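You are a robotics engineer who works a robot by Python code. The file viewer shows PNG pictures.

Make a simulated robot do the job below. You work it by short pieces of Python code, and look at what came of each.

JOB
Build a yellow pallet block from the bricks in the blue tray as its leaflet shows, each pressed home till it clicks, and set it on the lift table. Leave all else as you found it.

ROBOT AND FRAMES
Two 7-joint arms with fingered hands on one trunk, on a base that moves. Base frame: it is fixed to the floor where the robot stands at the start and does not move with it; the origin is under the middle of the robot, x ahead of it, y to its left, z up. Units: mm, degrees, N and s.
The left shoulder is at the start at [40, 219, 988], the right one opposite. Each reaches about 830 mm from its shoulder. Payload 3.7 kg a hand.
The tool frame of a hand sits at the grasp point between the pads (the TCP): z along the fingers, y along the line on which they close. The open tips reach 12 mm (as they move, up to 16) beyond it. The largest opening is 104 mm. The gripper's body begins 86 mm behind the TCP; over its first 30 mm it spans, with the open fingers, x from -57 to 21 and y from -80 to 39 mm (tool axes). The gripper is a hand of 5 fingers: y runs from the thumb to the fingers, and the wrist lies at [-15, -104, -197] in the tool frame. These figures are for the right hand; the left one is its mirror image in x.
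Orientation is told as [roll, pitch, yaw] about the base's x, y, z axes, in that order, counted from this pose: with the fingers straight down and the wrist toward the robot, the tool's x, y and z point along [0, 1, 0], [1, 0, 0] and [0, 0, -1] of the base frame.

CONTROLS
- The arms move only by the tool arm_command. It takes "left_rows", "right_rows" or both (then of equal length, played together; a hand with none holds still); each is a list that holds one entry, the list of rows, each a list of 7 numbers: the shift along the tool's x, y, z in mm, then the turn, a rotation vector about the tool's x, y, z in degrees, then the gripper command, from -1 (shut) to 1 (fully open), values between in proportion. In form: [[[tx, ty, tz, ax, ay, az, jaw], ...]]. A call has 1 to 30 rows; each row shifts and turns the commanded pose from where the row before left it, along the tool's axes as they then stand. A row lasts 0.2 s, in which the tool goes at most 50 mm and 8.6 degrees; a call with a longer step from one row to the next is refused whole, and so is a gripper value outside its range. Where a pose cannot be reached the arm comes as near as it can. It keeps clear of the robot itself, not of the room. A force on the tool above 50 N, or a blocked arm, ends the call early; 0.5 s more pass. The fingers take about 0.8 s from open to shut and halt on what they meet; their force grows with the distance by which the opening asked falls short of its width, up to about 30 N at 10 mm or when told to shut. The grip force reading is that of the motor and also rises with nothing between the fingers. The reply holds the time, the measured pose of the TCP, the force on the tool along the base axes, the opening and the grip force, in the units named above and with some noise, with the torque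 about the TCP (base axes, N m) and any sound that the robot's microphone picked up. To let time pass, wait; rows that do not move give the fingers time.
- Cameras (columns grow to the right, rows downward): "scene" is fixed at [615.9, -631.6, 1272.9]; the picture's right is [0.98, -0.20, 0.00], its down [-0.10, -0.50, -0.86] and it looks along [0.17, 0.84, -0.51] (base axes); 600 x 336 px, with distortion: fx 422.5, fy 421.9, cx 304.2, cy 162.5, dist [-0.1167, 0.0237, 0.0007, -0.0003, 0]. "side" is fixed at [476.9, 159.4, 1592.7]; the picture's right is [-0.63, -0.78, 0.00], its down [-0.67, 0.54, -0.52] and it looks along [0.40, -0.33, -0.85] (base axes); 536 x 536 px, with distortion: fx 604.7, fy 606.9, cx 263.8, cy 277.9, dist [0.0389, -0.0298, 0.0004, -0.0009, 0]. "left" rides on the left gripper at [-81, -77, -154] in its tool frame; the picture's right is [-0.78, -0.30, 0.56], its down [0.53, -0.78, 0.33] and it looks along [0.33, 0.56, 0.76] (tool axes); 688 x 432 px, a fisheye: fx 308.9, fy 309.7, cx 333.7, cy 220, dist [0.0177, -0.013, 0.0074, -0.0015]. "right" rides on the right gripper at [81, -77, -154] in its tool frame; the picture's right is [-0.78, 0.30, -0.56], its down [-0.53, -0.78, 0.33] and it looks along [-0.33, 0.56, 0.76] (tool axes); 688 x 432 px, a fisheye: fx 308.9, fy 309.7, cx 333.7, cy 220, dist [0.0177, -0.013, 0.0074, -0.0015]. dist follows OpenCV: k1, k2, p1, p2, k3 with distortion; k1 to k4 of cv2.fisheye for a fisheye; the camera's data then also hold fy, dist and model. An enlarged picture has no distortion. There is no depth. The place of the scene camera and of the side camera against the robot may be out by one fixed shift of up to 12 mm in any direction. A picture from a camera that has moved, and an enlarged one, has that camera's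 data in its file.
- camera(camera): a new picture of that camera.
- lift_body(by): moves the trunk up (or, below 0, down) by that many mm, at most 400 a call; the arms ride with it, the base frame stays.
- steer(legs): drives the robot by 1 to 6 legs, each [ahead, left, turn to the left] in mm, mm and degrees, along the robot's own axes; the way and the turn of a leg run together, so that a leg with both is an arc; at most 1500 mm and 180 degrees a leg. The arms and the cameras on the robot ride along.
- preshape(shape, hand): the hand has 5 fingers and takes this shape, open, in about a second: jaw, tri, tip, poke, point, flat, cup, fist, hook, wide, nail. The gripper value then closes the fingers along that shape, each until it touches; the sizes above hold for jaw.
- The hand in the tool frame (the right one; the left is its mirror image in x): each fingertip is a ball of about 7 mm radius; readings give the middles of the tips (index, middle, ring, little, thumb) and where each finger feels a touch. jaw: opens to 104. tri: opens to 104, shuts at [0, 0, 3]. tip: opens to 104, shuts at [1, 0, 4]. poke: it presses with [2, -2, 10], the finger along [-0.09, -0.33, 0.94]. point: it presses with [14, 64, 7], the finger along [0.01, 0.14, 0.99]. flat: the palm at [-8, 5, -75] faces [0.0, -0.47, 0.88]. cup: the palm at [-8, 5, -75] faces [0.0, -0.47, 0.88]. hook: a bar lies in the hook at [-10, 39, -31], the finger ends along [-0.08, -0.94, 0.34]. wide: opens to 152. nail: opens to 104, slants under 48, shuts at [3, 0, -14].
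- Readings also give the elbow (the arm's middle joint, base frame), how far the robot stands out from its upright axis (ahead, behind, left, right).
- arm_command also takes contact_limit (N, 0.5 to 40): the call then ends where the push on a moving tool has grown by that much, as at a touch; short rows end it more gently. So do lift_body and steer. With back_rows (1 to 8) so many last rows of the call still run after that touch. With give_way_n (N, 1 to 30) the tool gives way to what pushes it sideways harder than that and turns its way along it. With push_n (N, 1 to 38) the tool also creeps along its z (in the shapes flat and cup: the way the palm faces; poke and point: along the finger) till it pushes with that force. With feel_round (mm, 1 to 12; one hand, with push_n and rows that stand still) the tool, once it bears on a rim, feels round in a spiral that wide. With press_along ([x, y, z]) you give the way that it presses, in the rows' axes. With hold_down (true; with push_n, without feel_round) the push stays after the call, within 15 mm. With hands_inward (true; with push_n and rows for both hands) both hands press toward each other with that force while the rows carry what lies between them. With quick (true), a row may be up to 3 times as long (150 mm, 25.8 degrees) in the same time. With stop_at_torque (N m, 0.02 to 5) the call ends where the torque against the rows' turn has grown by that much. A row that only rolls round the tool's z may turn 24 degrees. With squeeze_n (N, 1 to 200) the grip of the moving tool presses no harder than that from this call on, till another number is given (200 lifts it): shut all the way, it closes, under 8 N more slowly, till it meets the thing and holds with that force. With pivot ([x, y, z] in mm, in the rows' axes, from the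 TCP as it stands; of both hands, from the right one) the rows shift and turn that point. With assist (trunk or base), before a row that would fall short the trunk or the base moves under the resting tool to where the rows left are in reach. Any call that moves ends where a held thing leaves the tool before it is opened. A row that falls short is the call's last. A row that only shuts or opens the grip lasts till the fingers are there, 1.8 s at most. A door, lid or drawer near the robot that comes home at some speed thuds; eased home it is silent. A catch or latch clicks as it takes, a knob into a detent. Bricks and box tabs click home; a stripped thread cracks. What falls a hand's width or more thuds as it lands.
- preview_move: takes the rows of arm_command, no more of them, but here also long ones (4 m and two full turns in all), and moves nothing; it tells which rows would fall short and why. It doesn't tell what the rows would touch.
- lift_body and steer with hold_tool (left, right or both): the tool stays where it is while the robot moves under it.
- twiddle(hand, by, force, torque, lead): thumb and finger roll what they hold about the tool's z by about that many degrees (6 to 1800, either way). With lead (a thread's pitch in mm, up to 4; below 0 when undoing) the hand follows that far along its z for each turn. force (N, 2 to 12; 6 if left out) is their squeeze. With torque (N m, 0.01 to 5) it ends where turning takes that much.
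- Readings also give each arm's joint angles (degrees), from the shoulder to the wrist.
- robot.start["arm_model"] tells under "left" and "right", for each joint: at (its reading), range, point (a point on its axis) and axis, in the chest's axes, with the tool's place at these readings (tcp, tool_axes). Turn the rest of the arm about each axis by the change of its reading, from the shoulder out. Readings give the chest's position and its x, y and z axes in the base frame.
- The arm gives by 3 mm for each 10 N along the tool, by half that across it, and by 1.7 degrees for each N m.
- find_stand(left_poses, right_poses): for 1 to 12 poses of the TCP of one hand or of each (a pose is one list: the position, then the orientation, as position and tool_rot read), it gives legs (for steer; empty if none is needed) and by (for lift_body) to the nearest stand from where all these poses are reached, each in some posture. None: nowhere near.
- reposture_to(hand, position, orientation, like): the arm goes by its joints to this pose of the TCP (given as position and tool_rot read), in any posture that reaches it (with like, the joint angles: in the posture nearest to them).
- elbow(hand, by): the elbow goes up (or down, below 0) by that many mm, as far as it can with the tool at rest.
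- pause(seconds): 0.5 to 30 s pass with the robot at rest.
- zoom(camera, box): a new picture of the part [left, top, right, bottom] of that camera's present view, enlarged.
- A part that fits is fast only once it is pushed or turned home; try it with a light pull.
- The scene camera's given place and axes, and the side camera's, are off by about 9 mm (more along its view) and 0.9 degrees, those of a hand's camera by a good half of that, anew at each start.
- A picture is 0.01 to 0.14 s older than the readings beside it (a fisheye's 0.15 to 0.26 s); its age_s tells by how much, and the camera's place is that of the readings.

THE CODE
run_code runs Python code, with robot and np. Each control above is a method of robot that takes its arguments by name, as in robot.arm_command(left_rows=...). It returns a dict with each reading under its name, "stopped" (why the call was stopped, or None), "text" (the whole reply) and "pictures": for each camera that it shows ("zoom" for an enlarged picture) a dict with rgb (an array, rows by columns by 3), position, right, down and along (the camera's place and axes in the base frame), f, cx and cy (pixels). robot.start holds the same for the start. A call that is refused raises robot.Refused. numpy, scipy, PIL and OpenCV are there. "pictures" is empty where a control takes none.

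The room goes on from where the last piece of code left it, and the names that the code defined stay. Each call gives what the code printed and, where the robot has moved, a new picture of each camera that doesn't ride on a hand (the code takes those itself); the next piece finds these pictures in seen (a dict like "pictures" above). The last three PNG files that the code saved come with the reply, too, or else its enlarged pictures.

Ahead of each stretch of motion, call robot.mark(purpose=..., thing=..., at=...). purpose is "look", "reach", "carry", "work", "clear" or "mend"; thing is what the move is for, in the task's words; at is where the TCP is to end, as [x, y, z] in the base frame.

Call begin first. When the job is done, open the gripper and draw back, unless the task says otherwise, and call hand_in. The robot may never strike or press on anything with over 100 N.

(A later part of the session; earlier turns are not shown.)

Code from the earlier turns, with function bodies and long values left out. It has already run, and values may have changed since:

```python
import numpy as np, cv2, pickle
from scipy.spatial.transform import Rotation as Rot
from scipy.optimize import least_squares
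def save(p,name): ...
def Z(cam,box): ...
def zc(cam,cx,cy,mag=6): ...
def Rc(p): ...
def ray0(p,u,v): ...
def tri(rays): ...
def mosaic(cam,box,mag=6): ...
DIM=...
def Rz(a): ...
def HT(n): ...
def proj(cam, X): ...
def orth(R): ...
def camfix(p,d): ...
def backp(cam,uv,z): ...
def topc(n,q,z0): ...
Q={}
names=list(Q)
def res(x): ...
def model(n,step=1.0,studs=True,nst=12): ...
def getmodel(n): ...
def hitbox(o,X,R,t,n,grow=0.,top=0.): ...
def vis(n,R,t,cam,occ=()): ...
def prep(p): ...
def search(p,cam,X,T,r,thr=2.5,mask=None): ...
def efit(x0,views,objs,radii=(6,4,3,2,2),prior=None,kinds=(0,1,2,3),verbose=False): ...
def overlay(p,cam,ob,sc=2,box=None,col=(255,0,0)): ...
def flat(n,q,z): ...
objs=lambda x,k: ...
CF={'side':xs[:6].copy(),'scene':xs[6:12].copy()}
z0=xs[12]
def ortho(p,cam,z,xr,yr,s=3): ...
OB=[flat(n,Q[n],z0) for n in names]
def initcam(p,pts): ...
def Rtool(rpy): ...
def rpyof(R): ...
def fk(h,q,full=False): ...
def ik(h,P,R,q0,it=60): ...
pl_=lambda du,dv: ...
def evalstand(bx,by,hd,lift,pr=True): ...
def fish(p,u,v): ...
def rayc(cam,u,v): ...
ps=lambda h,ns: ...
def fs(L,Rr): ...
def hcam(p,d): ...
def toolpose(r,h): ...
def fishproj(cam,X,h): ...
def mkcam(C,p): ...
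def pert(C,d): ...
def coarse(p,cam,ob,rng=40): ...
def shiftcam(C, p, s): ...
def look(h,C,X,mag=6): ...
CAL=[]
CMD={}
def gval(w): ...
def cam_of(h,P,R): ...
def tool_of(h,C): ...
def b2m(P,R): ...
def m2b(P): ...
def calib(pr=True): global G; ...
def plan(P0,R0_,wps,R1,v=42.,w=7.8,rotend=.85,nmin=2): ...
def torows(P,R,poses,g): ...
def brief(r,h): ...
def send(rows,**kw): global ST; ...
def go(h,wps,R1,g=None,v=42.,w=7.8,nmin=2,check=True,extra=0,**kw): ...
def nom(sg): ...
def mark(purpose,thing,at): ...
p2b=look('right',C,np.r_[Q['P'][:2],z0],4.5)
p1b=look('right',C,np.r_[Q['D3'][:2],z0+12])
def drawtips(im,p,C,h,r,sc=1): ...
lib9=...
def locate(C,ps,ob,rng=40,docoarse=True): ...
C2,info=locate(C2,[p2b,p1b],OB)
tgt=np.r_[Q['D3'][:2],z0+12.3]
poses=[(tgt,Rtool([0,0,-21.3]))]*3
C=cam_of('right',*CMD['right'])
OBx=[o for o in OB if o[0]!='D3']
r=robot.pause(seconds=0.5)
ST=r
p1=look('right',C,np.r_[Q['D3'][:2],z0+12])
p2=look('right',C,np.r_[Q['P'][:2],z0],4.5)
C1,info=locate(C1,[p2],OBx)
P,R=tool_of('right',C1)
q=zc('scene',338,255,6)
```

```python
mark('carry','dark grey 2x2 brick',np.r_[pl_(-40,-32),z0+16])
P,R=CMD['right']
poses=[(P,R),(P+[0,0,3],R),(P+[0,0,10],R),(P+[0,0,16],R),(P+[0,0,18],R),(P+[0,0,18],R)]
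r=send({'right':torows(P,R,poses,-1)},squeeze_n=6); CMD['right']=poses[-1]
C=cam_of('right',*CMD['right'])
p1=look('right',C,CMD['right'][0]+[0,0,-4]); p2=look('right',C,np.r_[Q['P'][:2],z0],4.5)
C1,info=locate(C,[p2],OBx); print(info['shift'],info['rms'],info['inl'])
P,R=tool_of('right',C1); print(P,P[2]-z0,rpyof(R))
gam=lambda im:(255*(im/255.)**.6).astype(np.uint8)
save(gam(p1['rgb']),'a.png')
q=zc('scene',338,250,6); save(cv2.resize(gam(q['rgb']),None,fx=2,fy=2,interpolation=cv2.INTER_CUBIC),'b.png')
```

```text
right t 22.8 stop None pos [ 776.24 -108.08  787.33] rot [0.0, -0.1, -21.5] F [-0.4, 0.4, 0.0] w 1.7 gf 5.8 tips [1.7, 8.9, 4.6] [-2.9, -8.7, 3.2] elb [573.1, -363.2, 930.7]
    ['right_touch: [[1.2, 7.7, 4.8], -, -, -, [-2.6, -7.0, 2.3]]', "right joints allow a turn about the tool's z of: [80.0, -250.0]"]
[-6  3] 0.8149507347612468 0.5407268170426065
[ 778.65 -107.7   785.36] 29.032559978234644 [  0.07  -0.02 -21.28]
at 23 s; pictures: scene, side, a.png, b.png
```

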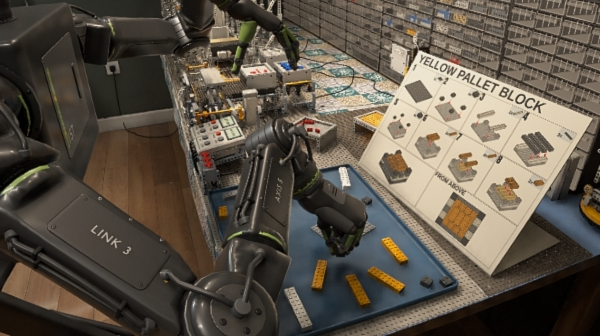

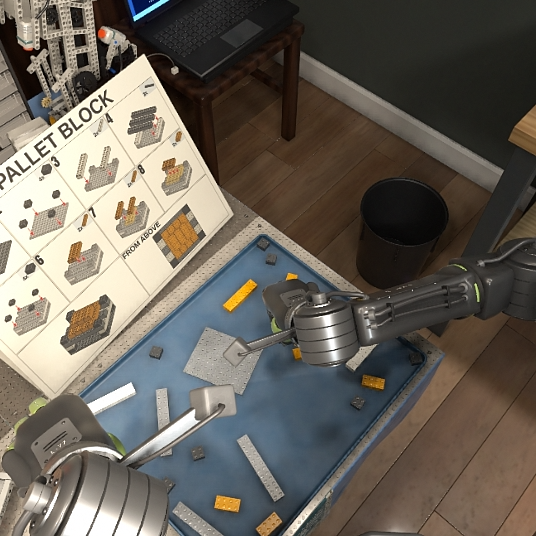

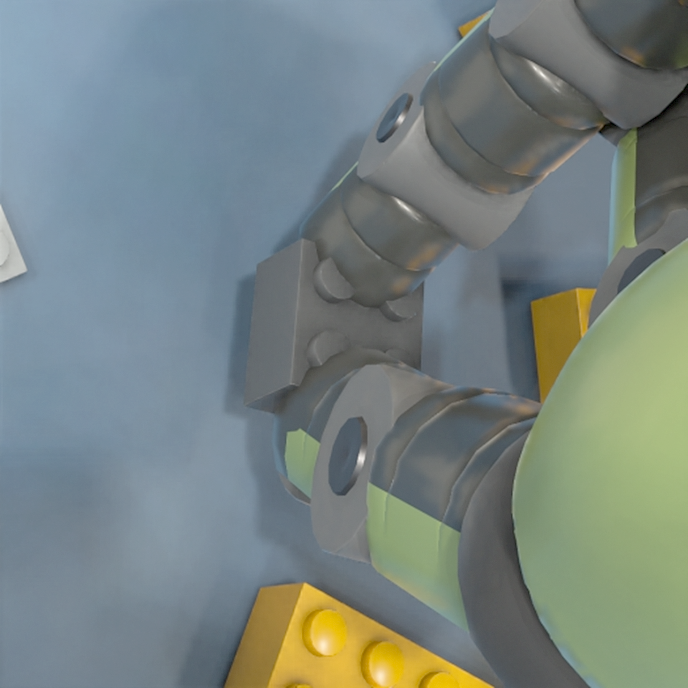

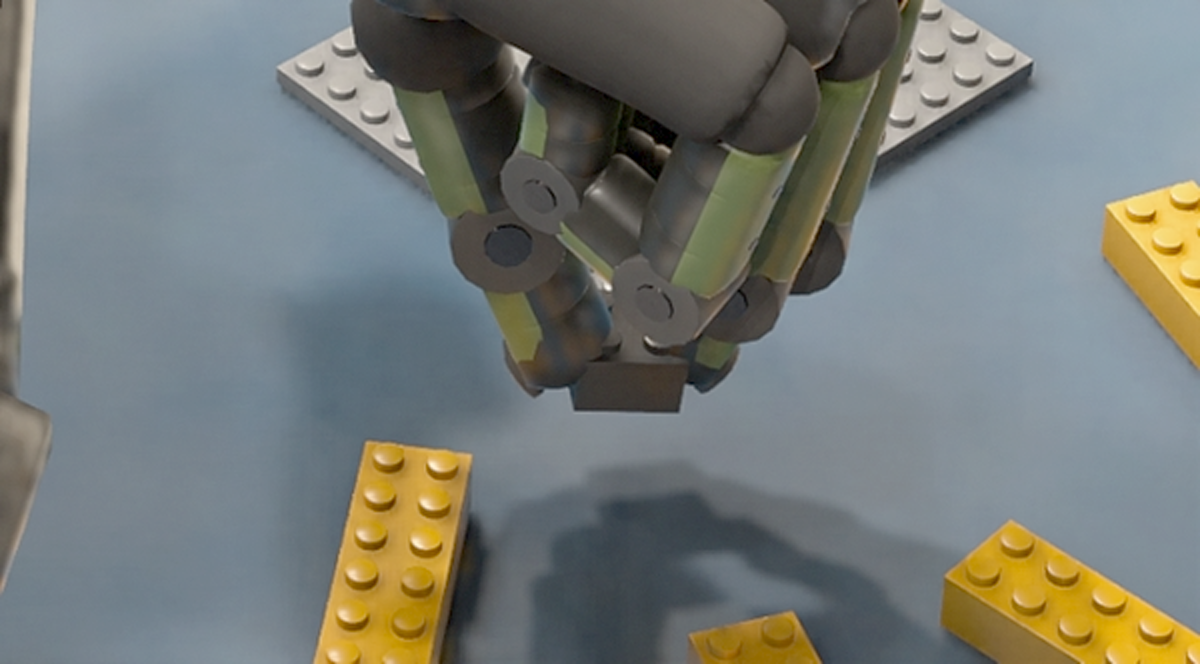

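```python
lib10=r'''
def gam(im): return (255*(im/255.)**.6).astype(np.uint8)
def pose6(R,t,x,c=np.zeros(3)):
    Rn=Rot.from_rotvec(np.radians(x[3:6])).as_matrix()@R; return Rn,t+R@c-Rn@c+x[:3]
def frompts(n,views,R,t):
    """views: (cam,[(corner xyz in brick frame, uv)])"""
    def res(x):
        Rn,tn=pose6(R,t,x); return np.concatenate([(proj(cam,np.array([a for a,_ in l],float)@Rn.T+tn)-np.array([b for _,b in l])).ravel() for cam,l in views])
    s=least_squares(res,np.zeros(6)); return (*pose6(R,t,s.x),s.fun)
def eul(R): return Rot.from_matrix(R).as_euler('xyz',degrees=True)
'''
exec(lib10)
a=7.9;h_=9.6
# brick frame: x toward the index, y toward the hand camera side
Rb,tb,f=frompts('D3',[(mkcam(C1,p1),[((a,a,h_),(302,240)),((a,a,0),(257,263)),((-a,a,0),(246,402)),((-a,a,h_),(293,385)),((a,-a,h_),(424,283))]),
 (camfix(q,CF['scene']),[((-a,-a,0),(573/2,410/2)),((a,-a,0),(680/2,412/2)),((a,-a,h_),(687/2,364/2))])],Rz(-21.3),P-[0,0,12.5])
print(tb-P,eul(Rb),f)
print('tips in brick frame',[(P+R@np.array(ST['right_fingertips'][k])-tb)@Rb for k in (0,4)])
ob=[('D3',Rb,tb,True)]
save(np.hstack([gam(overlay(p1,mkcam(C1,p1),ob,2,(200,200,500,500))),gam(overlay(q,camfix(q,CF['scene']),ob,4,(240,100,390,250)))]),'a.png')
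```

```text
[ -0.28  -0.21 -11.96] [ 1.53  5.56 -8.01] [ 3.65 -2.3  -0.23  0.54 -4.43  4.65 -0.73 -0.02  2.09 -4.99 -1.71  0.88 -1.85  1.47 -0.58  1.09]
tips in brick frame [array([8.55, 0.08, 8.23]), array([-9.69, -0.37,  7.86])]
at 23 s; pictures: a.png
```

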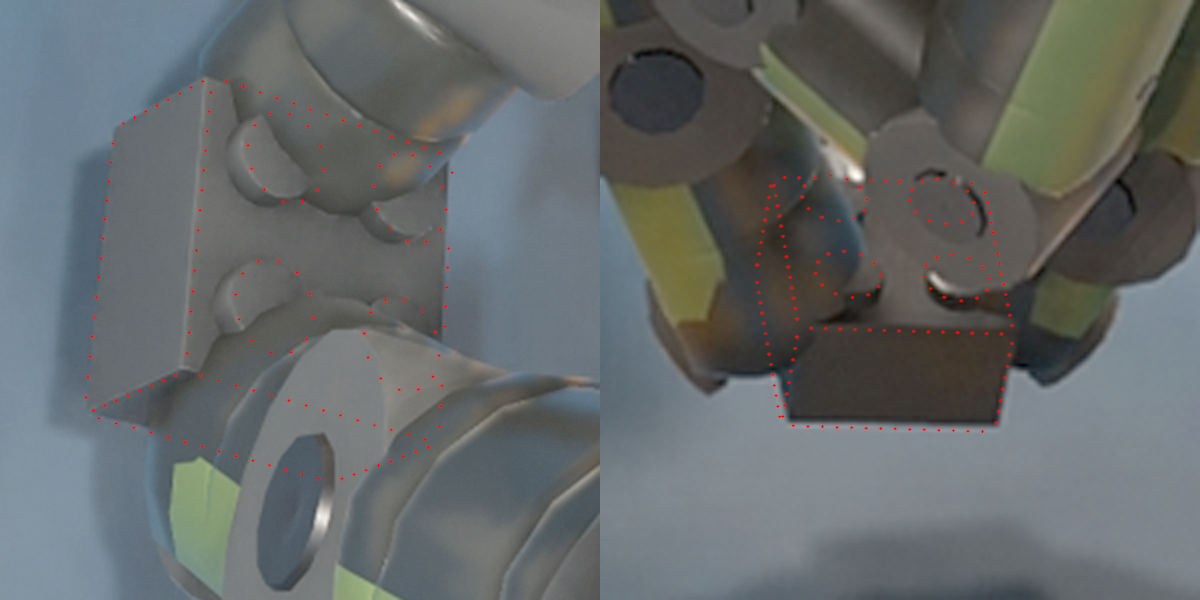

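```python
lib11=r'''
def fingerballs(h,P,R,r):
    ti=np.array(r[h+'_fingertips'][0]); tt=np.array(r[h+'_fingertips'][4]); out=[]
    w=(ti[1]-tt[1])/2; k=np.clip(1-(w-8)/50,0,1)
    ch=[[(ti,7.6),(ti+[0,3+8*k,-19],10.5),(ti+[0,-3+22*k,-42],12)],[(tt,8.8),(tt+[0,9-18*k,-24],11.5),(tt+[0,18-37*k,-55],15)]]
    for c in ch:
        for (a,ra),(b,rb) in zip(c[:-1],c[1:]):
            for s in np.linspace(0,1,8): out.append((P+R@(a+(b-a)*s),ra+(rb-ra)*s**2))
    return out
def setmask(p,cam,balls,grow=2,green=True):
    m=np.ones(p['rgb'].shape[:2],np.uint8)
    for X,r in balls:
        d=X-cam[0]; L=np.linalg.norm(d); d/=L; a=np.cross(d,[0,0,1]);a/=np.linalg.norm(a);b=np.cross(d,a); t=np.arange(0,6.28,.3)[:,None]
        if (cam[1]@d)[2]<.2: continue
        cv2.fillConvexPoly(m,proj(cam,X+r*(a*np.cos(t)+b*np.sin(t))).round().astype(np.int32),0)
    if green:
        f=cv2.GaussianBlur(p['rgb'].astype(np.float32),(0,0),1.5); g=((f[...,1]>f[...,0]*1.06)&(f[...,1]>f[...,2]*1.3)&(f[...,1]>25)).astype(np.uint8)
        m[cv2.dilate(cv2.morphologyEx(g,cv2.MORPH_OPEN,np.ones((5,5))),np.ones((9,9)))>0]=0
    p['mask']=cv2.erode(m,np.ones((2*grow+1,2*grow+1)))>0
def show(p,cam,ob,sc=2,X=None,half=150):
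    q=dict(p); im=gam(p['rgb']).copy()
    if 'mask' in p:
        e=cv2.morphologyEx(p['mask'].astype(np.uint8),cv2.MORPH_GRADIENT,np.ones((2,2)))>0; im[e]=(0,200,255)
    q['rgb']=im; box=None
    if X is not None:
        u,v=proj(cam,np.array(X,float)); H,W=im.shape[:2]; half=int(min(half,H//2,W//2)); u=int(np.clip(u,half,W-half)); v=int(np.clip(v,half,H-half)); box=(u-half,v-half,u+half,v+half)
    return overlay(q,cam,ob,sc,box)
def hcat(ims,H=None):
    H=H or max(i.shape[0] for i in ims); return np.hstack([np.pad(i[:H],((0,max(0,H-i.shape[0])),(0,0),(0,0))) for i in ims])
'''
exec(lib11)
balls=fingerballs('right',P,R,ST)
camq=camfix(q,CF['scene'])
setmask(p1,mkcam(C1,p1),balls); setmask(q,camq,balls)
cen=np.array([0,0,4.8])
for vs in ([(p1,lambda x:mkcam(C1,p1)),(q,lambda x:camq)],[(p1,lambda x:mkcam(C1,p1))]):
    x,info=efit(np.zeros(6),vs,lambda x,k:[('D3',*pose6(Rb,tb,x,cen),True)],radii=(6,5,4,3,3,2.5,2.5),prior=lambda x:x/np.array([3,3,3,8,8,8]))
    R2,t2=pose6(Rb,tb,x,cen); print(t2-P,eul(R2),info['rms'],info['inl'],info['n'],info['sd'])
    if len(vs)==2: Rb2,tb2=R2,t2
ob=[('D3',Rb2,tb2,True)]
save(hcat([show(p1,mkcam(C1,p1),ob,2,tb2+[0,0,8]),show(q,camq,ob,4,tb2+[0,0,8],75)]),'a.png')
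```

```text
[ -0.17  -0.24 -11.74] [ 0.21  5.96 -7.69] 0.5852902968925086 0.9298245614035088 [(0, 0, 35, 153), (1, 0, 22, 148)] [0.06 0.08 0.11 0.51 0.74 0.38]
[  0.12  -0.98 -13.22] [ 0.73  6.1  -7.55] 0.46095307996454926 0.96875 [(0, 0, 32, 152)] [0.25 0.52 0.8  0.57 1.16 0.62]
at 23 s; pictures: a.png
```

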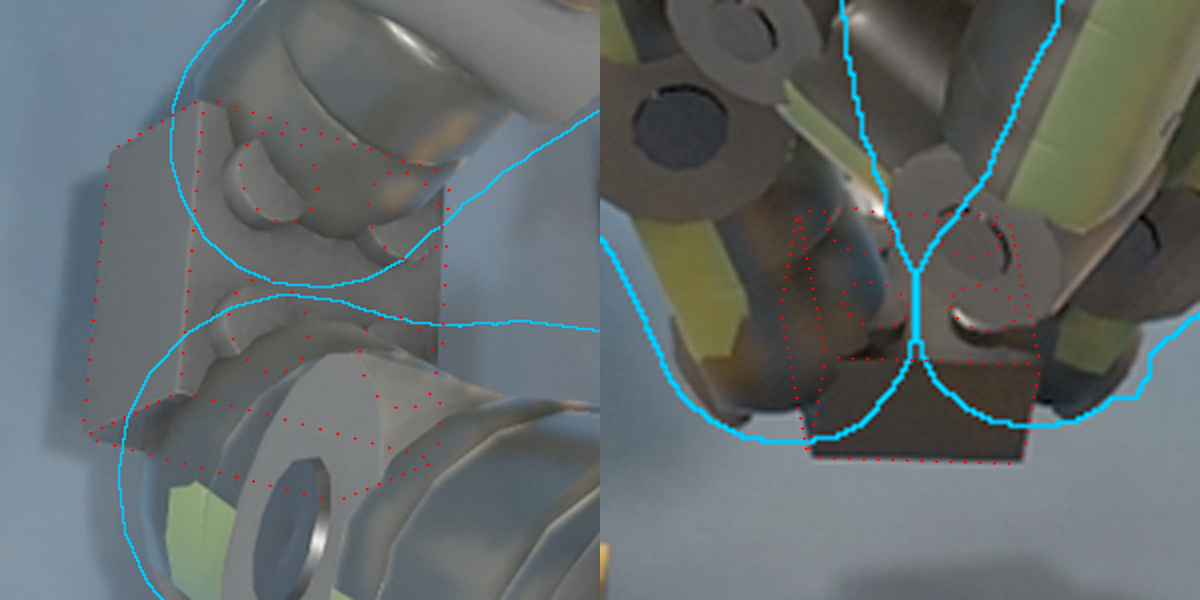

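```python
lib12=r'''
_vis0=globals().get('_vis0',vis)
class Cam(tuple): pass
def withballs(cam,balls):
    c=Cam(cam); c.balls=balls; return c
def vis(n,R,t,cam,occ=()):
    ok=_vis0(n,R,t,cam,occ); balls=getattr(cam,'balls',None)
    if balls:
        X=getmodel(n)[0]@R.T+t; D=X-cam[0]; L=np.linalg.norm(D,axis=1); D=D/L[:,None]
        B=np.array([b for b,_ in balls])-cam[0]; rr=np.array([r for _,r in balls])
        s=np.minimum(D@B.T,L[:,None]); d2=(B**2).sum(1)[None]-2*s*(D@B.T)+s**2
        ok&=~(d2<rr[None]**2).any(1)
    return ok
def greenmask(p):
    f=cv2.GaussianBlur(p['rgb'].astype(np.float32),(0,0),1.5); g=((f[...,1]>f[...,0]*1.06)&(f[...,1]>f[...,2]*1.3)&(f[...,1]>25)).astype(np.uint8)
    p['mask']=cv2.dilate(cv2.morphologyEx(g,cv2.MORPH_OPEN,np.ones((5,5))),np.ones((9,9)))==0
BUILT=[('P',np.eye(3),np.zeros(3))]     # in the plate's frame
def slot(du,dv,level,rot): return Rz(rot),np.array([du,dv,3.2+9.6*level])
def built(qp,use=True):
    R=Rz(qp[2]); t=np.array([qp[0],qp[1],z0]); return [(n,R@r,t+R@p,use) for n,r,p in BUILT]
LOOSE=[n for n in names if n!='P']
def loose(use=True): return [(n,Rz(Q[n][2]),np.array([Q[n][0],Q[n][1],z0]),use) for n in LOOSE]
def target(sl,qp=None):
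    qp=Q['P'] if qp is None else qp; R=Rz(qp[2]); return R@sl[0],np.array([qp[0],qp[1],z0])+R@sl[1]
def toolfor(held,Rd,td):
    Rt=Rd@held[0].T; return td-Rt@held[1],Rt
'''
exec(lib12)
Q['P'][2]=Q['P'][2]%180
LOOSE.remove('D3')
held=(R.T@Rb2,(tb2-P)@R); print(held[1])
CMD['right']=(CMD['right'][0]*.5+P*.5,R)
sl=slot(-40,-32,0,0); Rd,td=target(sl); Pt,Rt=toolfor(held,Rd,td+[0,0,6.5]); print(Pt,rpyof(Rt))
mark('carry','dark grey 2x2 brick',Pt-[0,0,6.5])
r=go('right',[CMD['right'][0]*.3+Pt*.7+[0,0,12],Pt],Rt,extra=2)
C=cam_of('right',*CMD['right'])
p1=look('right',C,CMD['right'][0]+[0,0,-4]); p2=look('right',C,np.r_[Q['P'][:2],z0],4.5)
q=zc('scene',338,245,6); q2=zc('side',250,360,6)
save(hcat([gam(p1['rgb']),p2['rgb']]),'a.png'); save(hcat([gam(q['rgb']),q2['rgb']]),'b.png')
```

```text
[-0.3  -0.08 11.74]
[788.61 -69.83 777.72] [ 1.26 -5.86 15.24]
right t 24.7 stop None pos [786.93 -70.85 778.24] rot [1.3, -6.1, 14.8] F [0.1, 0.5, 0.3] w 1.7 gf 6.3 tips [2.5, 8.4, 4.7] [-5.5, -9.5, 1.3] elb [558.0, -400.9, 946.3]
    ['left_mean force: [-0.43, -0.3, -0.13]', 'right_mean force: [0.4, -0.04, 0.14]', 'right_touch: [[1.3, 6.1, 4.0], -, -, -, [-5.1, -7.0, 3.4]]', "right joints allow a turn about the tool's z of: [60.0, -210.0]"]
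at 25 s; pictures: scene, side, a.png, b.png
```

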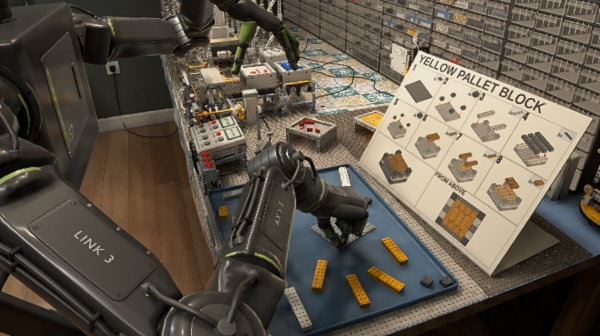

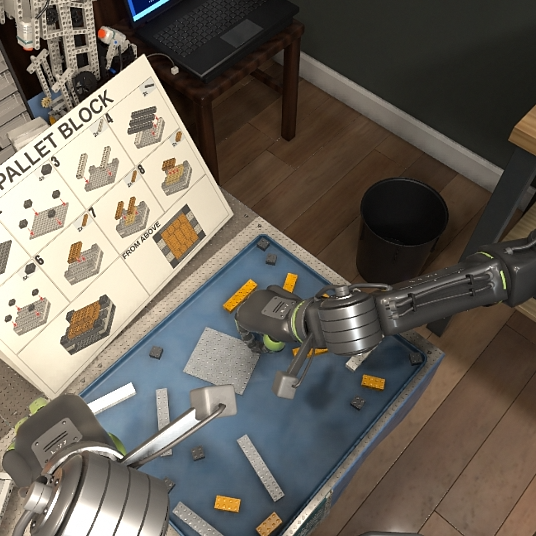

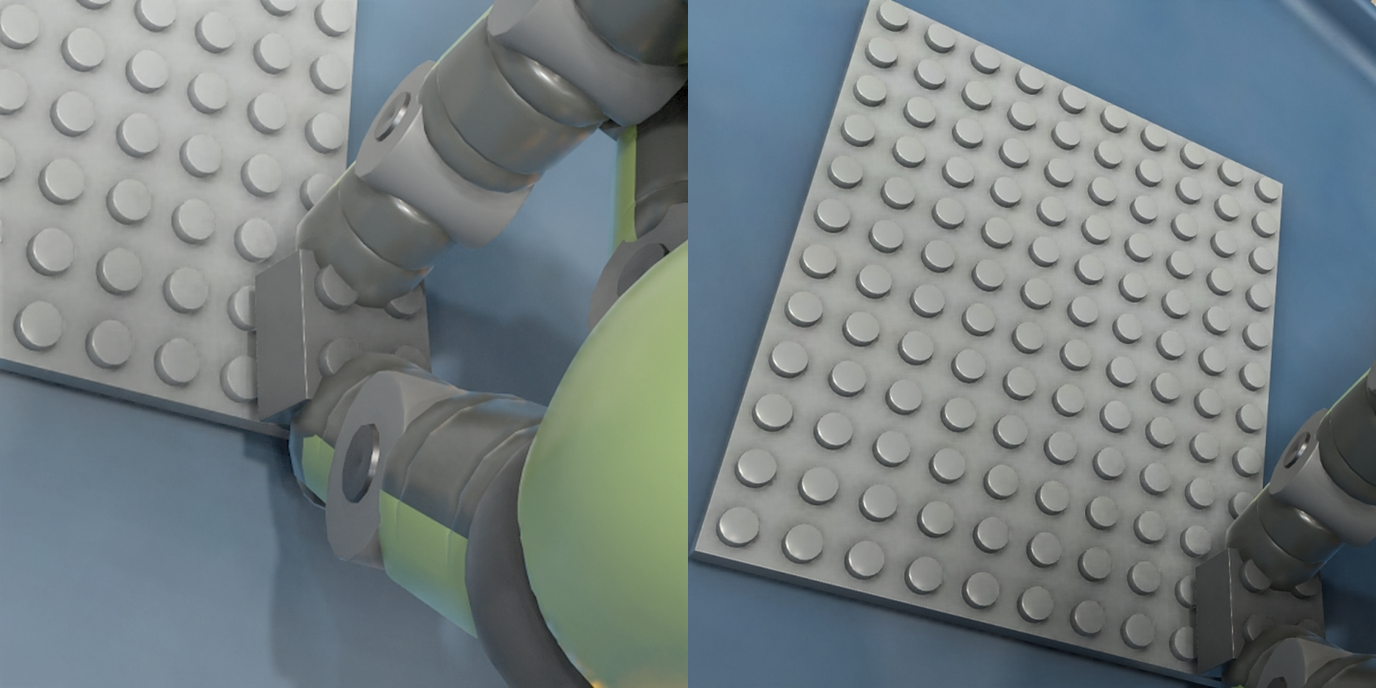

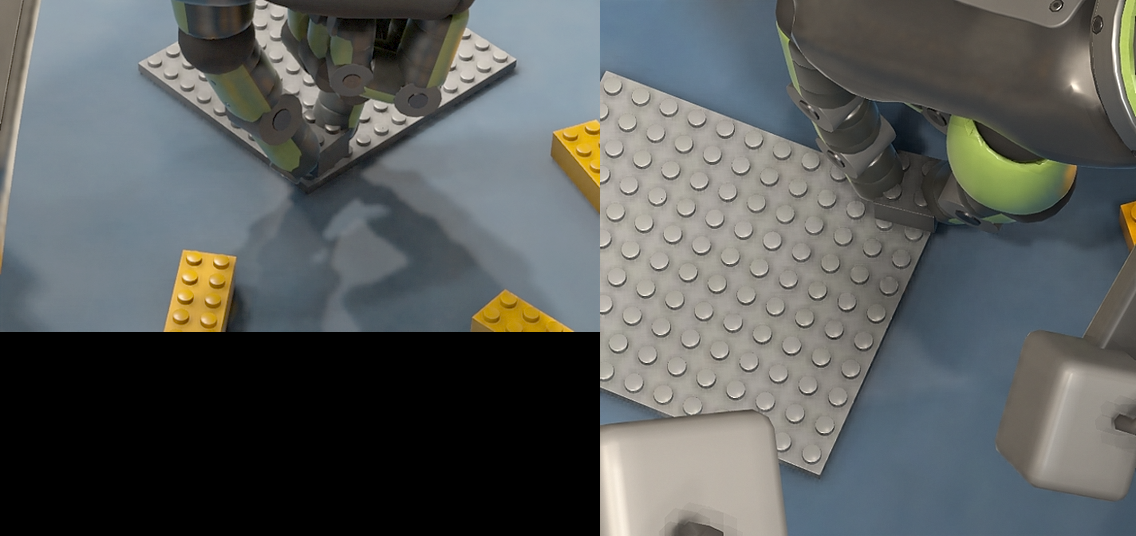

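```python
P,R=CMD['right']
r=send({'right':torows(P,R,[(P,R)]*5,gval(8))})
p1=look('right',C,CMD['right'][0]+[0,0,-4]); p2=look('right',C,np.r_[Q['P'][:2],z0],4.5)
q=zc('scene',338,245,6); q2=zc('side',250,360,6)
save(hcat([gam(p1['rgb'])[150:550,150:550],cv2.resize(gam(q['rgb'])[80:213,240:373],(400,400),interpolation=cv2.INTER_CUBIC),cv2.resize(gam(q2['rgb'])[130:263,240:373],(400,400),interpolation=cv2.INTER_CUBIC)]),'a.png')
```

```text
right t 26.4 stop None pos [786.93 -70.95 778.34] rot [1.3, -6.1, 14.8] F [0.0, -0.6, 0.6] w 8.3 gf 0.1 tips [0.9, 11.1, 5.1] [-1.0, -11.8, 2.5] elb [558.0, -400.9, 946.3]
    ['left_mean force: [-0.33, -0.06, 0.09]', 'right_mean force: [-0.21, 0.02, 0.05]', "right joints allow a turn about the tool's z of: [60.0, -210.0]"]
at 26 s; pictures: scene, side, a.png
```

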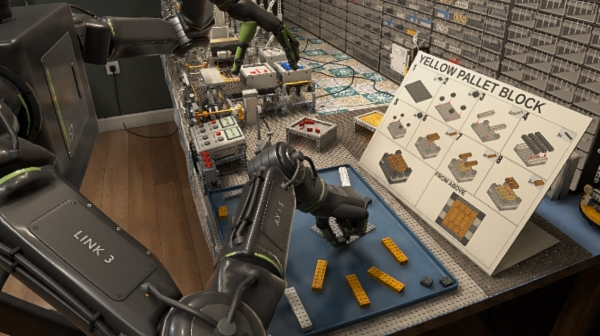

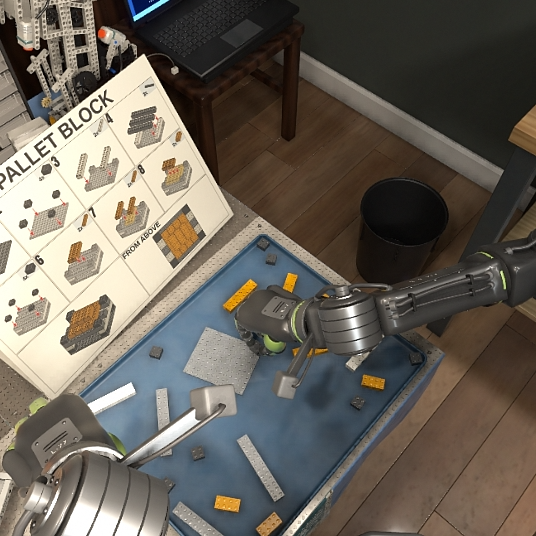

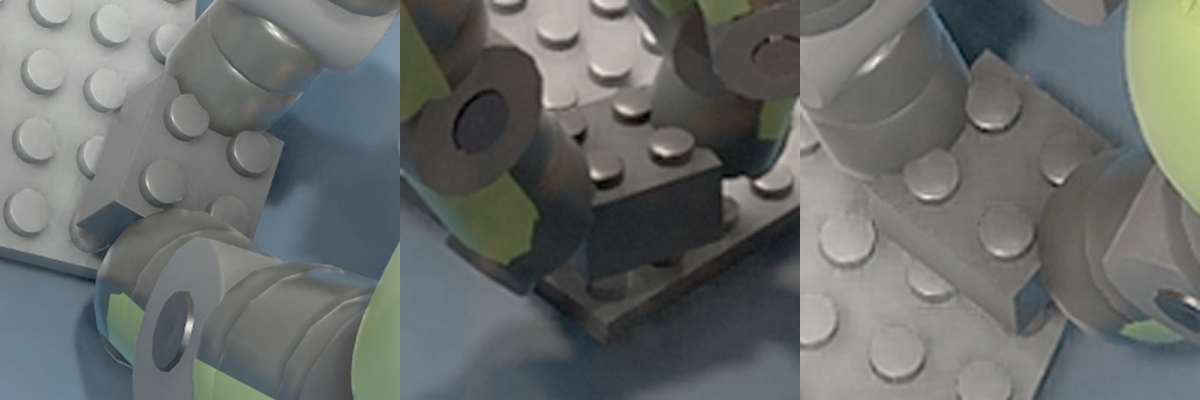

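```python
lib13=r'''
def fcam(p): return camfix(p,CF[p['cam']])
def fproj(cam,X):
    s=robot.start['pictures'][cam]; c=camfix(s,CF[cam]); Y=(np.array(X,float)-c[0])@c[1].T
    K=np.array([[s['f'],0,s['cx']],[0,s['fy'],s['cy']],[0,0,1]])
    return cv2.projectPoints(Y[None],np.zeros(3),np.zeros(3),K,np.array(s['dist'],float))[0][0,0]
def flook(cam,X,mag=6): return zc(cam,*fproj(cam,X),mag)
def crop(p,cam,ob,X,mm=22,out=400):
    half=int(mm*cam[2]/((np.array(X)-cam[0])@cam[1][2])); im=show(p,cam,ob,out/(2*half),X,half); return im[:out,:out]
'''
exec(lib13)
for pp in (p1,p2,q,q2): greenmask(pp)
C1,info=locate(C,[p2,p1],built(Q['P'])); print(info['shift'],info['rms'],info['inl'])
P,R=tool_of('right',C1); print(P,rpyof(R),CMD['right'][0],rpyof(CMD['right'][1]))
k=lambda u,v:(u+150,v+150)
Rb,tb,f=frompts('D3',[(mkcam(C1,p1),[((a,a,h_),k(167,73)),((-a,a,0),k(79,224)),((-a,a,h_),k(114,200)),((a,-a,h_),k(283,143))]),
 (fcam(q),[((a,-a,0),(240+322/3,80+232/3)),((a,-a,h_),(240+322/3,80+165/3))]),
 (fcam(q2),[((a,-a,h_),(240+187/3,130+48/3)),((-a,a,0),(240+217/3,130+333/3))])],Rz(20),P-[0,0,12.5])
print(tb-td,eul(Rb),f)
balls=fingerballs('right',P,R,ST)
vs=[(p1,lambda x:withballs(mkcam(C1,p1),balls)),(q,lambda x:withballs(fcam(q),balls)),(q2,lambda x:withballs(fcam(q2),balls))]
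for sub in (vs,vs[:1],vs[::2]):
    x,info=efit(np.zeros(6),sub,lambda x,k:[('D3',*pose6(Rb,tb,x,cen),True)],radii=(6,5,4,3,3,2.5,2.5),prior=lambda x:x/np.array([3,3,3,8,8,8]))
    R2,t2=pose6(Rb,tb,x,cen); print(t2-td,eul(R2),info['rms'],info['inl'],info['n'],info['sd'])
    if len(sub)==3: Rb2,tb2=R2,t2
print('tips in brick frame',[(P+R@np.array(ST['right_fingertips'][k])-tb2)@Rb2 for k in (0,4)])
ob=[('D3',Rb2,tb2,True)]+built(Q['P'])
save(hcat([crop(pp,cf(0),ob,tb2+[0,0,6]) for pp,cf in vs]),'a.png')
```

```text
[-8 -5] 0.6808000317472378 0.6621697582911749
[789.07 -71.25 777.2 ] [ 1.24 -5.91 14.96] [788.61 -69.83 777.72] [ 1.26 -5.86 15.24]
[ 0.83 -1.7   5.23] [-4.59 -1.94 12.44] [-1.16 -1.77 -3.97  1.11  1.45  0.6   3.27 -0.19  0.5   2.22 -0.21 -0.72 -0.19 -1.31 -0.13  0.2 ]
[ 0.67 -1.47  5.23] [-4.38 -1.45 12.66] 0.5346629907270218 0.8507462686567164 [(0, 0, 56, 84), (1, 0, 68, 72), (2, 0, 77, 91)] [0.05 0.04 0.06 0.33 0.35 0.2 ]
[ 1.61 -1.96  4.07] [-5.03 -1.95 12.55] 0.4988683063310051 0.8627450980392157 [(0, 0, 51, 79)] [0.52 0.25 0.69 0.41 0.61 0.26]
[ 0.8  -1.52  5.12] [-4.5  -1.61 12.72] 0.500923172601715 0.8294573643410853 [(0, 0, 54, 84), (1, 0, 75, 91)] [0.16 0.08 0.23 0.37 0.44 0.24]
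tips in brick frame [array([10.41,  0.92,  8.37]), array([-12.52,  -2.  ,   8.91])]
at 26 s; pictures: a.png
```

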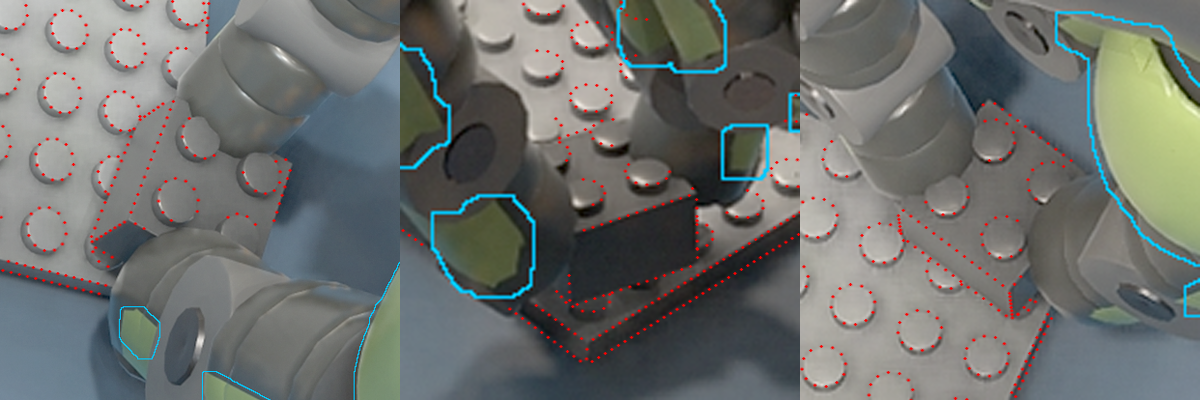

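```python
CAL.append(('right',*toolpose(ST,'right'),C1,1.))
s=calib(); print(s.fun[:len(CAL)*6].reshape(-1,6))
P,R=tool_of('right',C1); print(P)
held=(R.T@Rb2,(tb2-P)@R); CMD['right']=(P,R)
Pt,Rt=toolfor(held,Rd,td+[0,0,3.2]); print(Pt,rpyof(Rt))
r=go('right',[Pt],Rt,w=5,extra=3)
lib14=r'''
def measure(h,n,held,td,views=('side','scene'),show_=True,sd=(1.5,1.5,1.5,5,5,5),radii=(8,6,5,4,3,3,2.5,2.5),refit=False,name='a.png'):
    C=cam_of(h,*CMD[h]); Pc,Rc_=CMD[h]; cen=np.array([0,0,4.8])
    Xb=Pc+Rc_@held[1]+[0,0,6]; L=max(DIM[n])
    if L<=4: ph=[look(h,C,Xb)]
    else:
        ax=(Rc_@held[0])[:,0]; ph=[look(h,C,Xb+ax*s*(L*4-16)) for s in (1,-1)]
    pw=look(h,C,np.r_[Q['P'][:2],z0+BUILT[-1][2][2]],4)
    pf=[flook(c,Xb) for c in views]
    for p in ph+[pw]+pf: greenmask(p)
    Rb,tb=Rc_@held[0],Pc+Rc_@held[1]
    balls=fingerballs(h,Pc,Rc_,ST)
    ob=built(Q['P'])+[(n,Rb,tb,False)]
    C1,info=locateb(C,[pw]+ph,ob,balls)
    P,R=tool_of(h,C1); balls=fingerballs(h,P,R,ST); Rb,tb=R@held[0],P+R@held[1]
    print('tool',P,rpyof(R),'err',P-Pc,'inl',round(info['inl'],2),info['shift'])
    vs=[(p,lambda x,p=p:withballs(mkcam(C1,p),balls)) for p in ph]+[(p,lambda x,p=p:withballs(fcam(p),balls)) for p in pf]
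    x,info=efit(np.zeros(6),vs,lambda x,k:[(n,*pose6(Rb,tb,x,cen),True)]+built(Q['P'],False),radii=radii,prior=lambda x:x/np.array(sd))
    Rb,tb=pose6(Rb,tb,x,cen); Rp=Rz(Q['P'][2])
    print('brick off (u,v,z)',(tb-td[1])@Rp,'rot',eul(td[0].T@Rb),'inl',round(info['inl'],2),[m[2:] for m in info['n']],'sd',info['sd'],'slip',x)
    ob=[(n,Rb,tb,True)]+built(Q['P']); mm=max(20,min(L*4+8,34))
    if show_: save(hcat([crop(p,cf(0),ob,tb+[0,0,6]+(0 if (L<=4 or i>1) else Rb[:,0]*(1-2*i)*(L*4-20)),mm if (i>1 or L<=4) else 28) for i,(p,cf) in enumerate(vs)]),name)
    return dict(P=P,R=R,Rb=Rb,tb=tb,held=(R.T@Rb,(tb-P)@R),C=C1,vs=vs,pw=pw,info=info)
def locateb(C,ps,ob,balls,rng=30):
    s,sc=coarse(ps[0],withballs(mkcam(C,ps[0]),balls),ob,rng); C=shiftcam(C,ps[0],s)
    for radii in ((8,6,6,4,4),(4,3,3),(3,3,2.5)):
        d,info=efit(np.zeros(6),[(q,(lambda x,q=q:withballs(mkcam(pert(C,x),q),balls))) for q in ps],lambda x,k:ob,radii=radii,prior=lambda x:x/np.array([10,10,10,3,3,3.]))
        C=pert(C,d)
    info['shift']=s; return C,info
'''
exec(lib14)
M=measure('right','D3',held,(Rd,td))
```

```text
G [ 9.57  4.92  2.72 -0.04 -0.03  0.13] R [  78.96  -69.69 -152.28] [0.4  0.22 0.28] L [ -80.34  -73.97 -152.4 ] [ 0.2  -0.38 -0.11] rms 0.75
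[[-0.6  -0.25  0.62  0.09  0.19  0.31]
 [ 0.13  0.03 -0.07  0.22 -0.08 -0.04]
 [-0.1   0.25  2.18  0.23 -0.78  0.61]
 [-0.1  -1.01 -2.1   0.29 -0.29 -0.14]
 [-0.67  0.87 -0.52 -0.28 -0.22 -0.71]
 [ 2.82 -0.08  0.23 -0.54  1.18  0.26]]
[788.86 -70.33 777.49]
[788.8  -70.02 775.53] [ 5.67 -4.68 30.83]
right t 28.7 stop None pos [788.16 -67.88 776.55] rot [5.8, -4.9, 30.6] F [-0.1, -0.1, -0.2] w 8.3 gf 0.1 tips [0.7, 10.6, 4.1] [-1.0, -11.8, 2.5] elb [553.7, -425.2, 964.0]
    ['left_mean force: [-0.07, -0.14, 0.15]', 'right_mean force: [0.21, 0.17, -0.11]', "right joints allow a turn about the tool's z of: [140.0, -190.0]"]
tool [789.45 -68.97 776.45] [ 5.65 -4.9  30.78] err [0.65 1.05 0.92] inl 0.72 [-2 10]
brick off (u,v,z) [0.43 0.85 4.71] rot [-0.41  0.92 -0.68] inl 0.59 [(63, 77), (49, 85), (53, 56)] sd [0.08 0.03 0.08 0.35 0.46 0.21] slip [-0.66 -0.05  0.59 -0.9   0.81 -0.62]
at 29 s; pictures: scene, side, a.png
```

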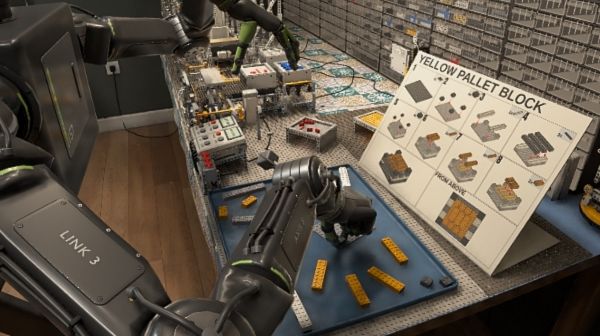

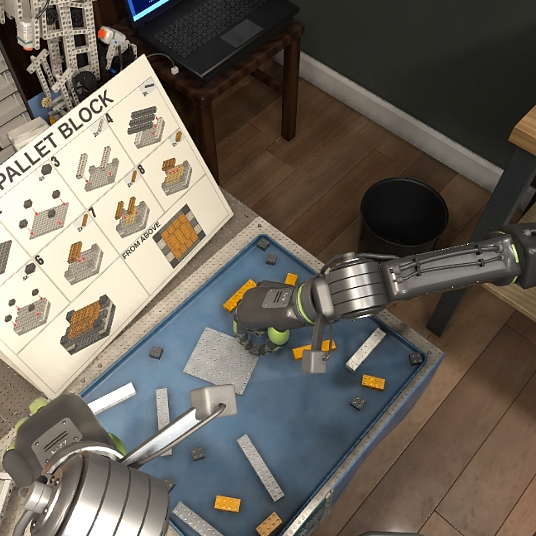

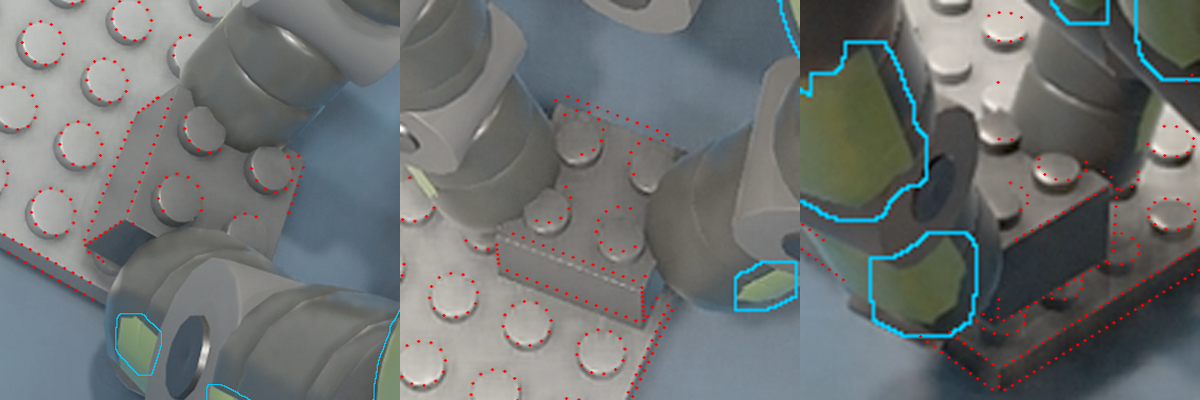

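```python
vs=M['vs']; Rb,tb=M['Rb'],M['tb']; Rp=Rz(Q['P'][2])
for idx in ([0],[1],[2],[0,1],[0,2],[1,2],[0,1,2]):
    x,info=efit(np.zeros(6),[vs[i] for i in idx],lambda x,k:[('D3',*pose6(Rb,tb,x,cen),True)]+built(Q['P'],False),radii=(6,5,4,4,3,3,2.5,2.5),prior=lambda x:x/np.array([1.5,1.5,1.5,3,3,3]))
    R2,t2=pose6(Rb,tb,x,cen); print(idx,(t2-td)@Rp,eul(Rd.T@R2),round(info['inl'],2),info['sd'][:3])
# is the plate where the fixed cameras had it?
for i in (1,2):
    p,cf=vs[i]; x,info=efit(Q['P'],[vs[i]],lambda x,k:built(x)+[('D3',Rb,tb,False)],radii=(4,3,2,2)); print(p['cam'],x-Q['P'],info['inl'])
save(hcat([cv2.resize(gam(vs[1][0]['rgb'])[168:368,168:368],(600,600),interpolation=cv2.INTER_CUBIC),crop(vs[1][0],vs[1][1](0),[('D3',R2,t2,True)],tb+[0,0,6],20,600)]),'a.png')
```

```text
[0] [1.76 0.11 2.61] [ 0.44  0.73 -0.32] 0.87 [0.39 0.03 0.54]
[1] [0.25 1.48 4.19] [-0.8   0.38 -0.89] 0.83 [0.51 0.36 1.32]
[2] [0.01 1.24 4.44] [ 0.38 -0.09 -0.42] 0.92 [0.37 1.09 0.97]
[0, 1] [0.74 0.65 4.34] [-0.69  0.68 -0.55] 0.6 [0.15 0.03 0.23]
[0, 2] [0.4  0.87 4.79] [-0.19  0.77 -0.78] 0.67 [0.09 0.03 0.09]
[1, 2] [0.35 1.46 4.  ] [-0.23  0.09 -0.55] 0.88 [0.08 0.07 0.09]
[0, 1, 2] [0.42 0.86 4.73] [-0.35  0.91 -0.71] 0.58 [0.08 0.03 0.08]
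side [0.03 0.   0.05] 0.6411378555798687
scene [-0.03 -0.06  0.03] 0.7401129943502824
at 29 s; pictures: a.png
```

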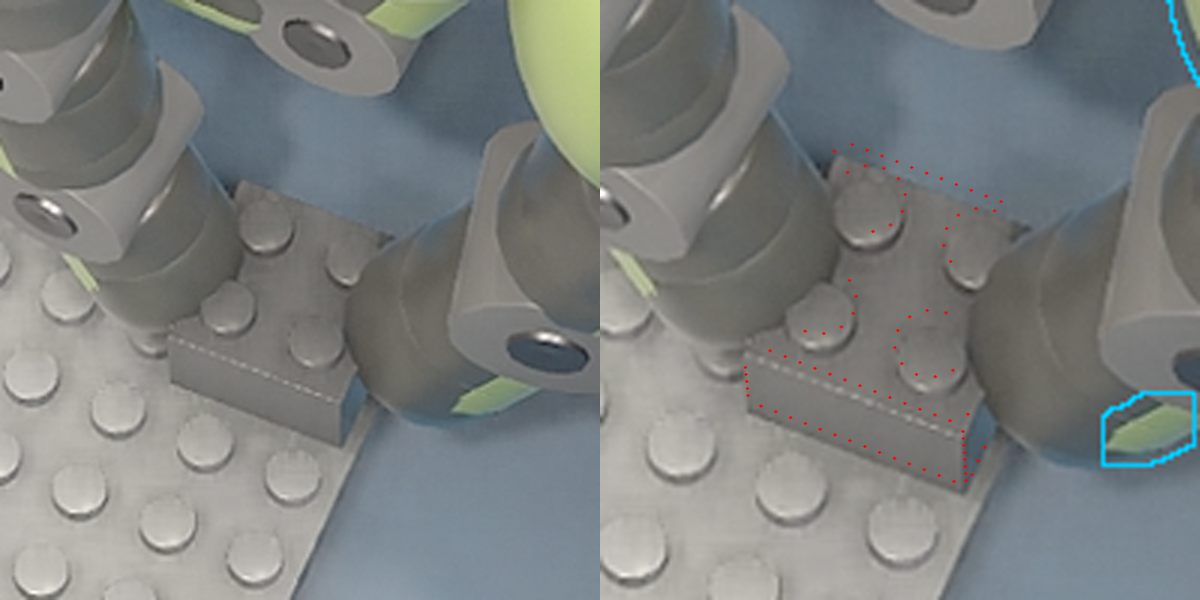

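```python
M=measure('right','D3',held,(Rd,td))
vs=M['vs']; Rb,tb=M['Rb'],M['tb']
for idx in ([0],[1,2],[0,1],[0,2]):
    x,info=efit(np.zeros(6),[vs[i] for i in idx],lambda x,k:[('D3',*pose6(Rb,tb,x,cen),True)]+built(Q['P'],False),radii=(6,5,4,4,3,3,2.5,2.5),prior=lambda x:x/np.array([1.5,1.5,1.5,3,3,3]))
    R2,t2=pose6(Rb,tb,x,cen); print(idx,(t2-td)@Rp,eul(Rd.T@R2),round(info['inl'],2),info['sd'][:3])
print([ (p['age_s'],p['position']) for p,_ in vs])
```

```text
tool [789.45 -68.97 776.44] [ 5.65 -4.9  30.78] err [0.65 1.05 0.91] inl 0.73 [-2 10]
brick off (u,v,z) [0.39 0.87 4.72] rot [-0.28  0.99 -0.73] inl 0.58 [(65, 78), (52, 86), (52, 55)] sd [0.08 0.03 0.08 0.34 0.46 0.2 ] slip [-0.69 -0.05  0.6  -0.81  0.94 -0.68]
[0] [1.75 0.11 2.62] [ 0.44  0.76 -0.33] 0.87 [0.39 0.03 0.54]
[1, 2] [0.32 1.49 4.03] [ 0.05  0.24 -0.38] 0.8 [0.07 0.07 0.09]
[0, 1] [0.73 0.66 4.35] [-0.66  0.66 -0.57] 0.59 [0.14 0.03 0.23]
[0, 2] [0.34 0.9  4.79] [-0.07  0.94 -0.83] 0.67 [0.09 0.03 0.09]
[(0.195, array([667.7, -62. , 928.3])), (0.034, array([ 476.9,  159.4, 1592.7])), (0.021, array([ 615.9, -631.6, 1272.9]))]
at 29 s; pictures: a.png
```

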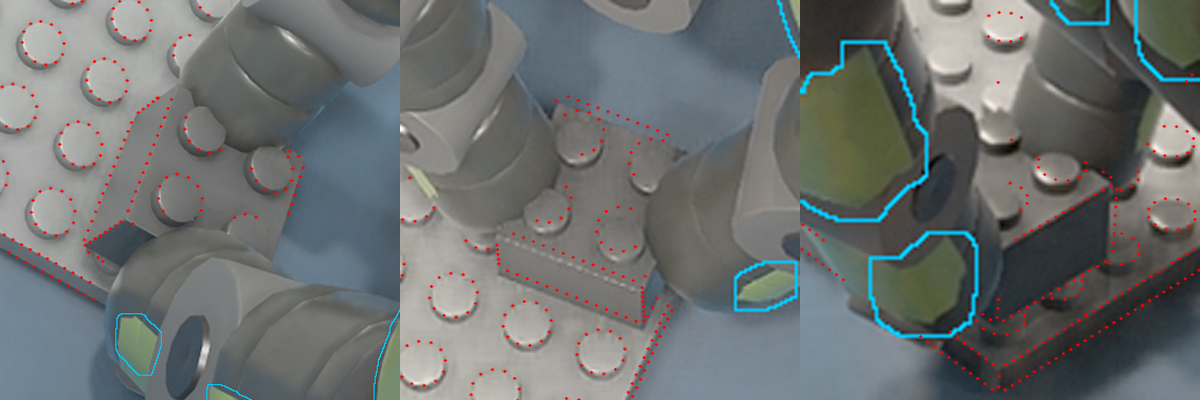

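```python
for i in range(2):
    ST=robot.pause(seconds=0.6); brief(ST,'right'); print(ST['chest position'],ST['robot x, y, heading'],ST['right_joint angles'])
    M=measure('right','D3',held,(Rd,td))
```

```text
right t 29.3 stop None pos [788.06 -67.88 776.45] rot [5.8, -4.9, 30.6] F [0.4, -0.1, 0.0] w 8.3 gf 0.1 tips [0.7, 10.6, 4.1] [-1.0, -11.8, 2.5] elb [553.7, -425.2, 964.0]
    ['left_mean force: [0.13, 0.04, -0.07]', 'right_mean force: [0.18, -0.04, 0.3]']
[277.2, -19.0, 1095.5] [276.5, -20.2, 4.2] [56.1, 43.1, -72.9, 108.3, 41.8, -54.2, 43.8]
tool [788.33 -68.47 776.32] [ 5.67 -4.9  30.79] err [-0.47  1.56  0.79] inl 0.73 [4 9]
brick off (u,v,z) [0.27 1.5  3.84] rot [-0.62  0.42 -0.45] inl 0.81 [(64, 74), (74, 84), (55, 60)] sd [0.06 0.03 0.07 0.32 0.39 0.19] slip [-0.03 -0.07 -0.16 -0.85  0.26 -0.4 ]
right t 29.9 stop None pos [788.06 -67.88 776.55] rot [5.8, -4.9, 30.6] F [-0.3, 0.7, 0.1] w 8.3 gf 0.1 tips [0.7, 10.6, 4.1] [-1.0, -11.8, 2.5] elb [553.7, -425.2, 964.0]
    ['left_mean force: [0.17, 0.09, -0.05]', 'right_mean force: [-0.02, 0.11, -0.06]']
[277.2, -19.0, 1095.5] [276.5, -20.2, 4.2] [56.1, 43.1, -72.9, 108.3, 41.8, -54.2, 43.8]
tool [788.38 -68.5  776.4 ] [ 5.67 -4.9  30.78] err [-0.42  1.52  0.87] inl 0.71 [4 9]
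brick off (u,v,z) [0.32 1.44 3.89] rot [-0.63  0.38 -0.43] inl 0.82 [(64, 74), (77, 84), (56, 60)] sd [0.06 0.03 0.07 0.31 0.39 0.19] slip [-0.01 -0.06 -0.18 -0.84  0.22 -0.38]
at 30 s; pictures: scene, side, a.png
```

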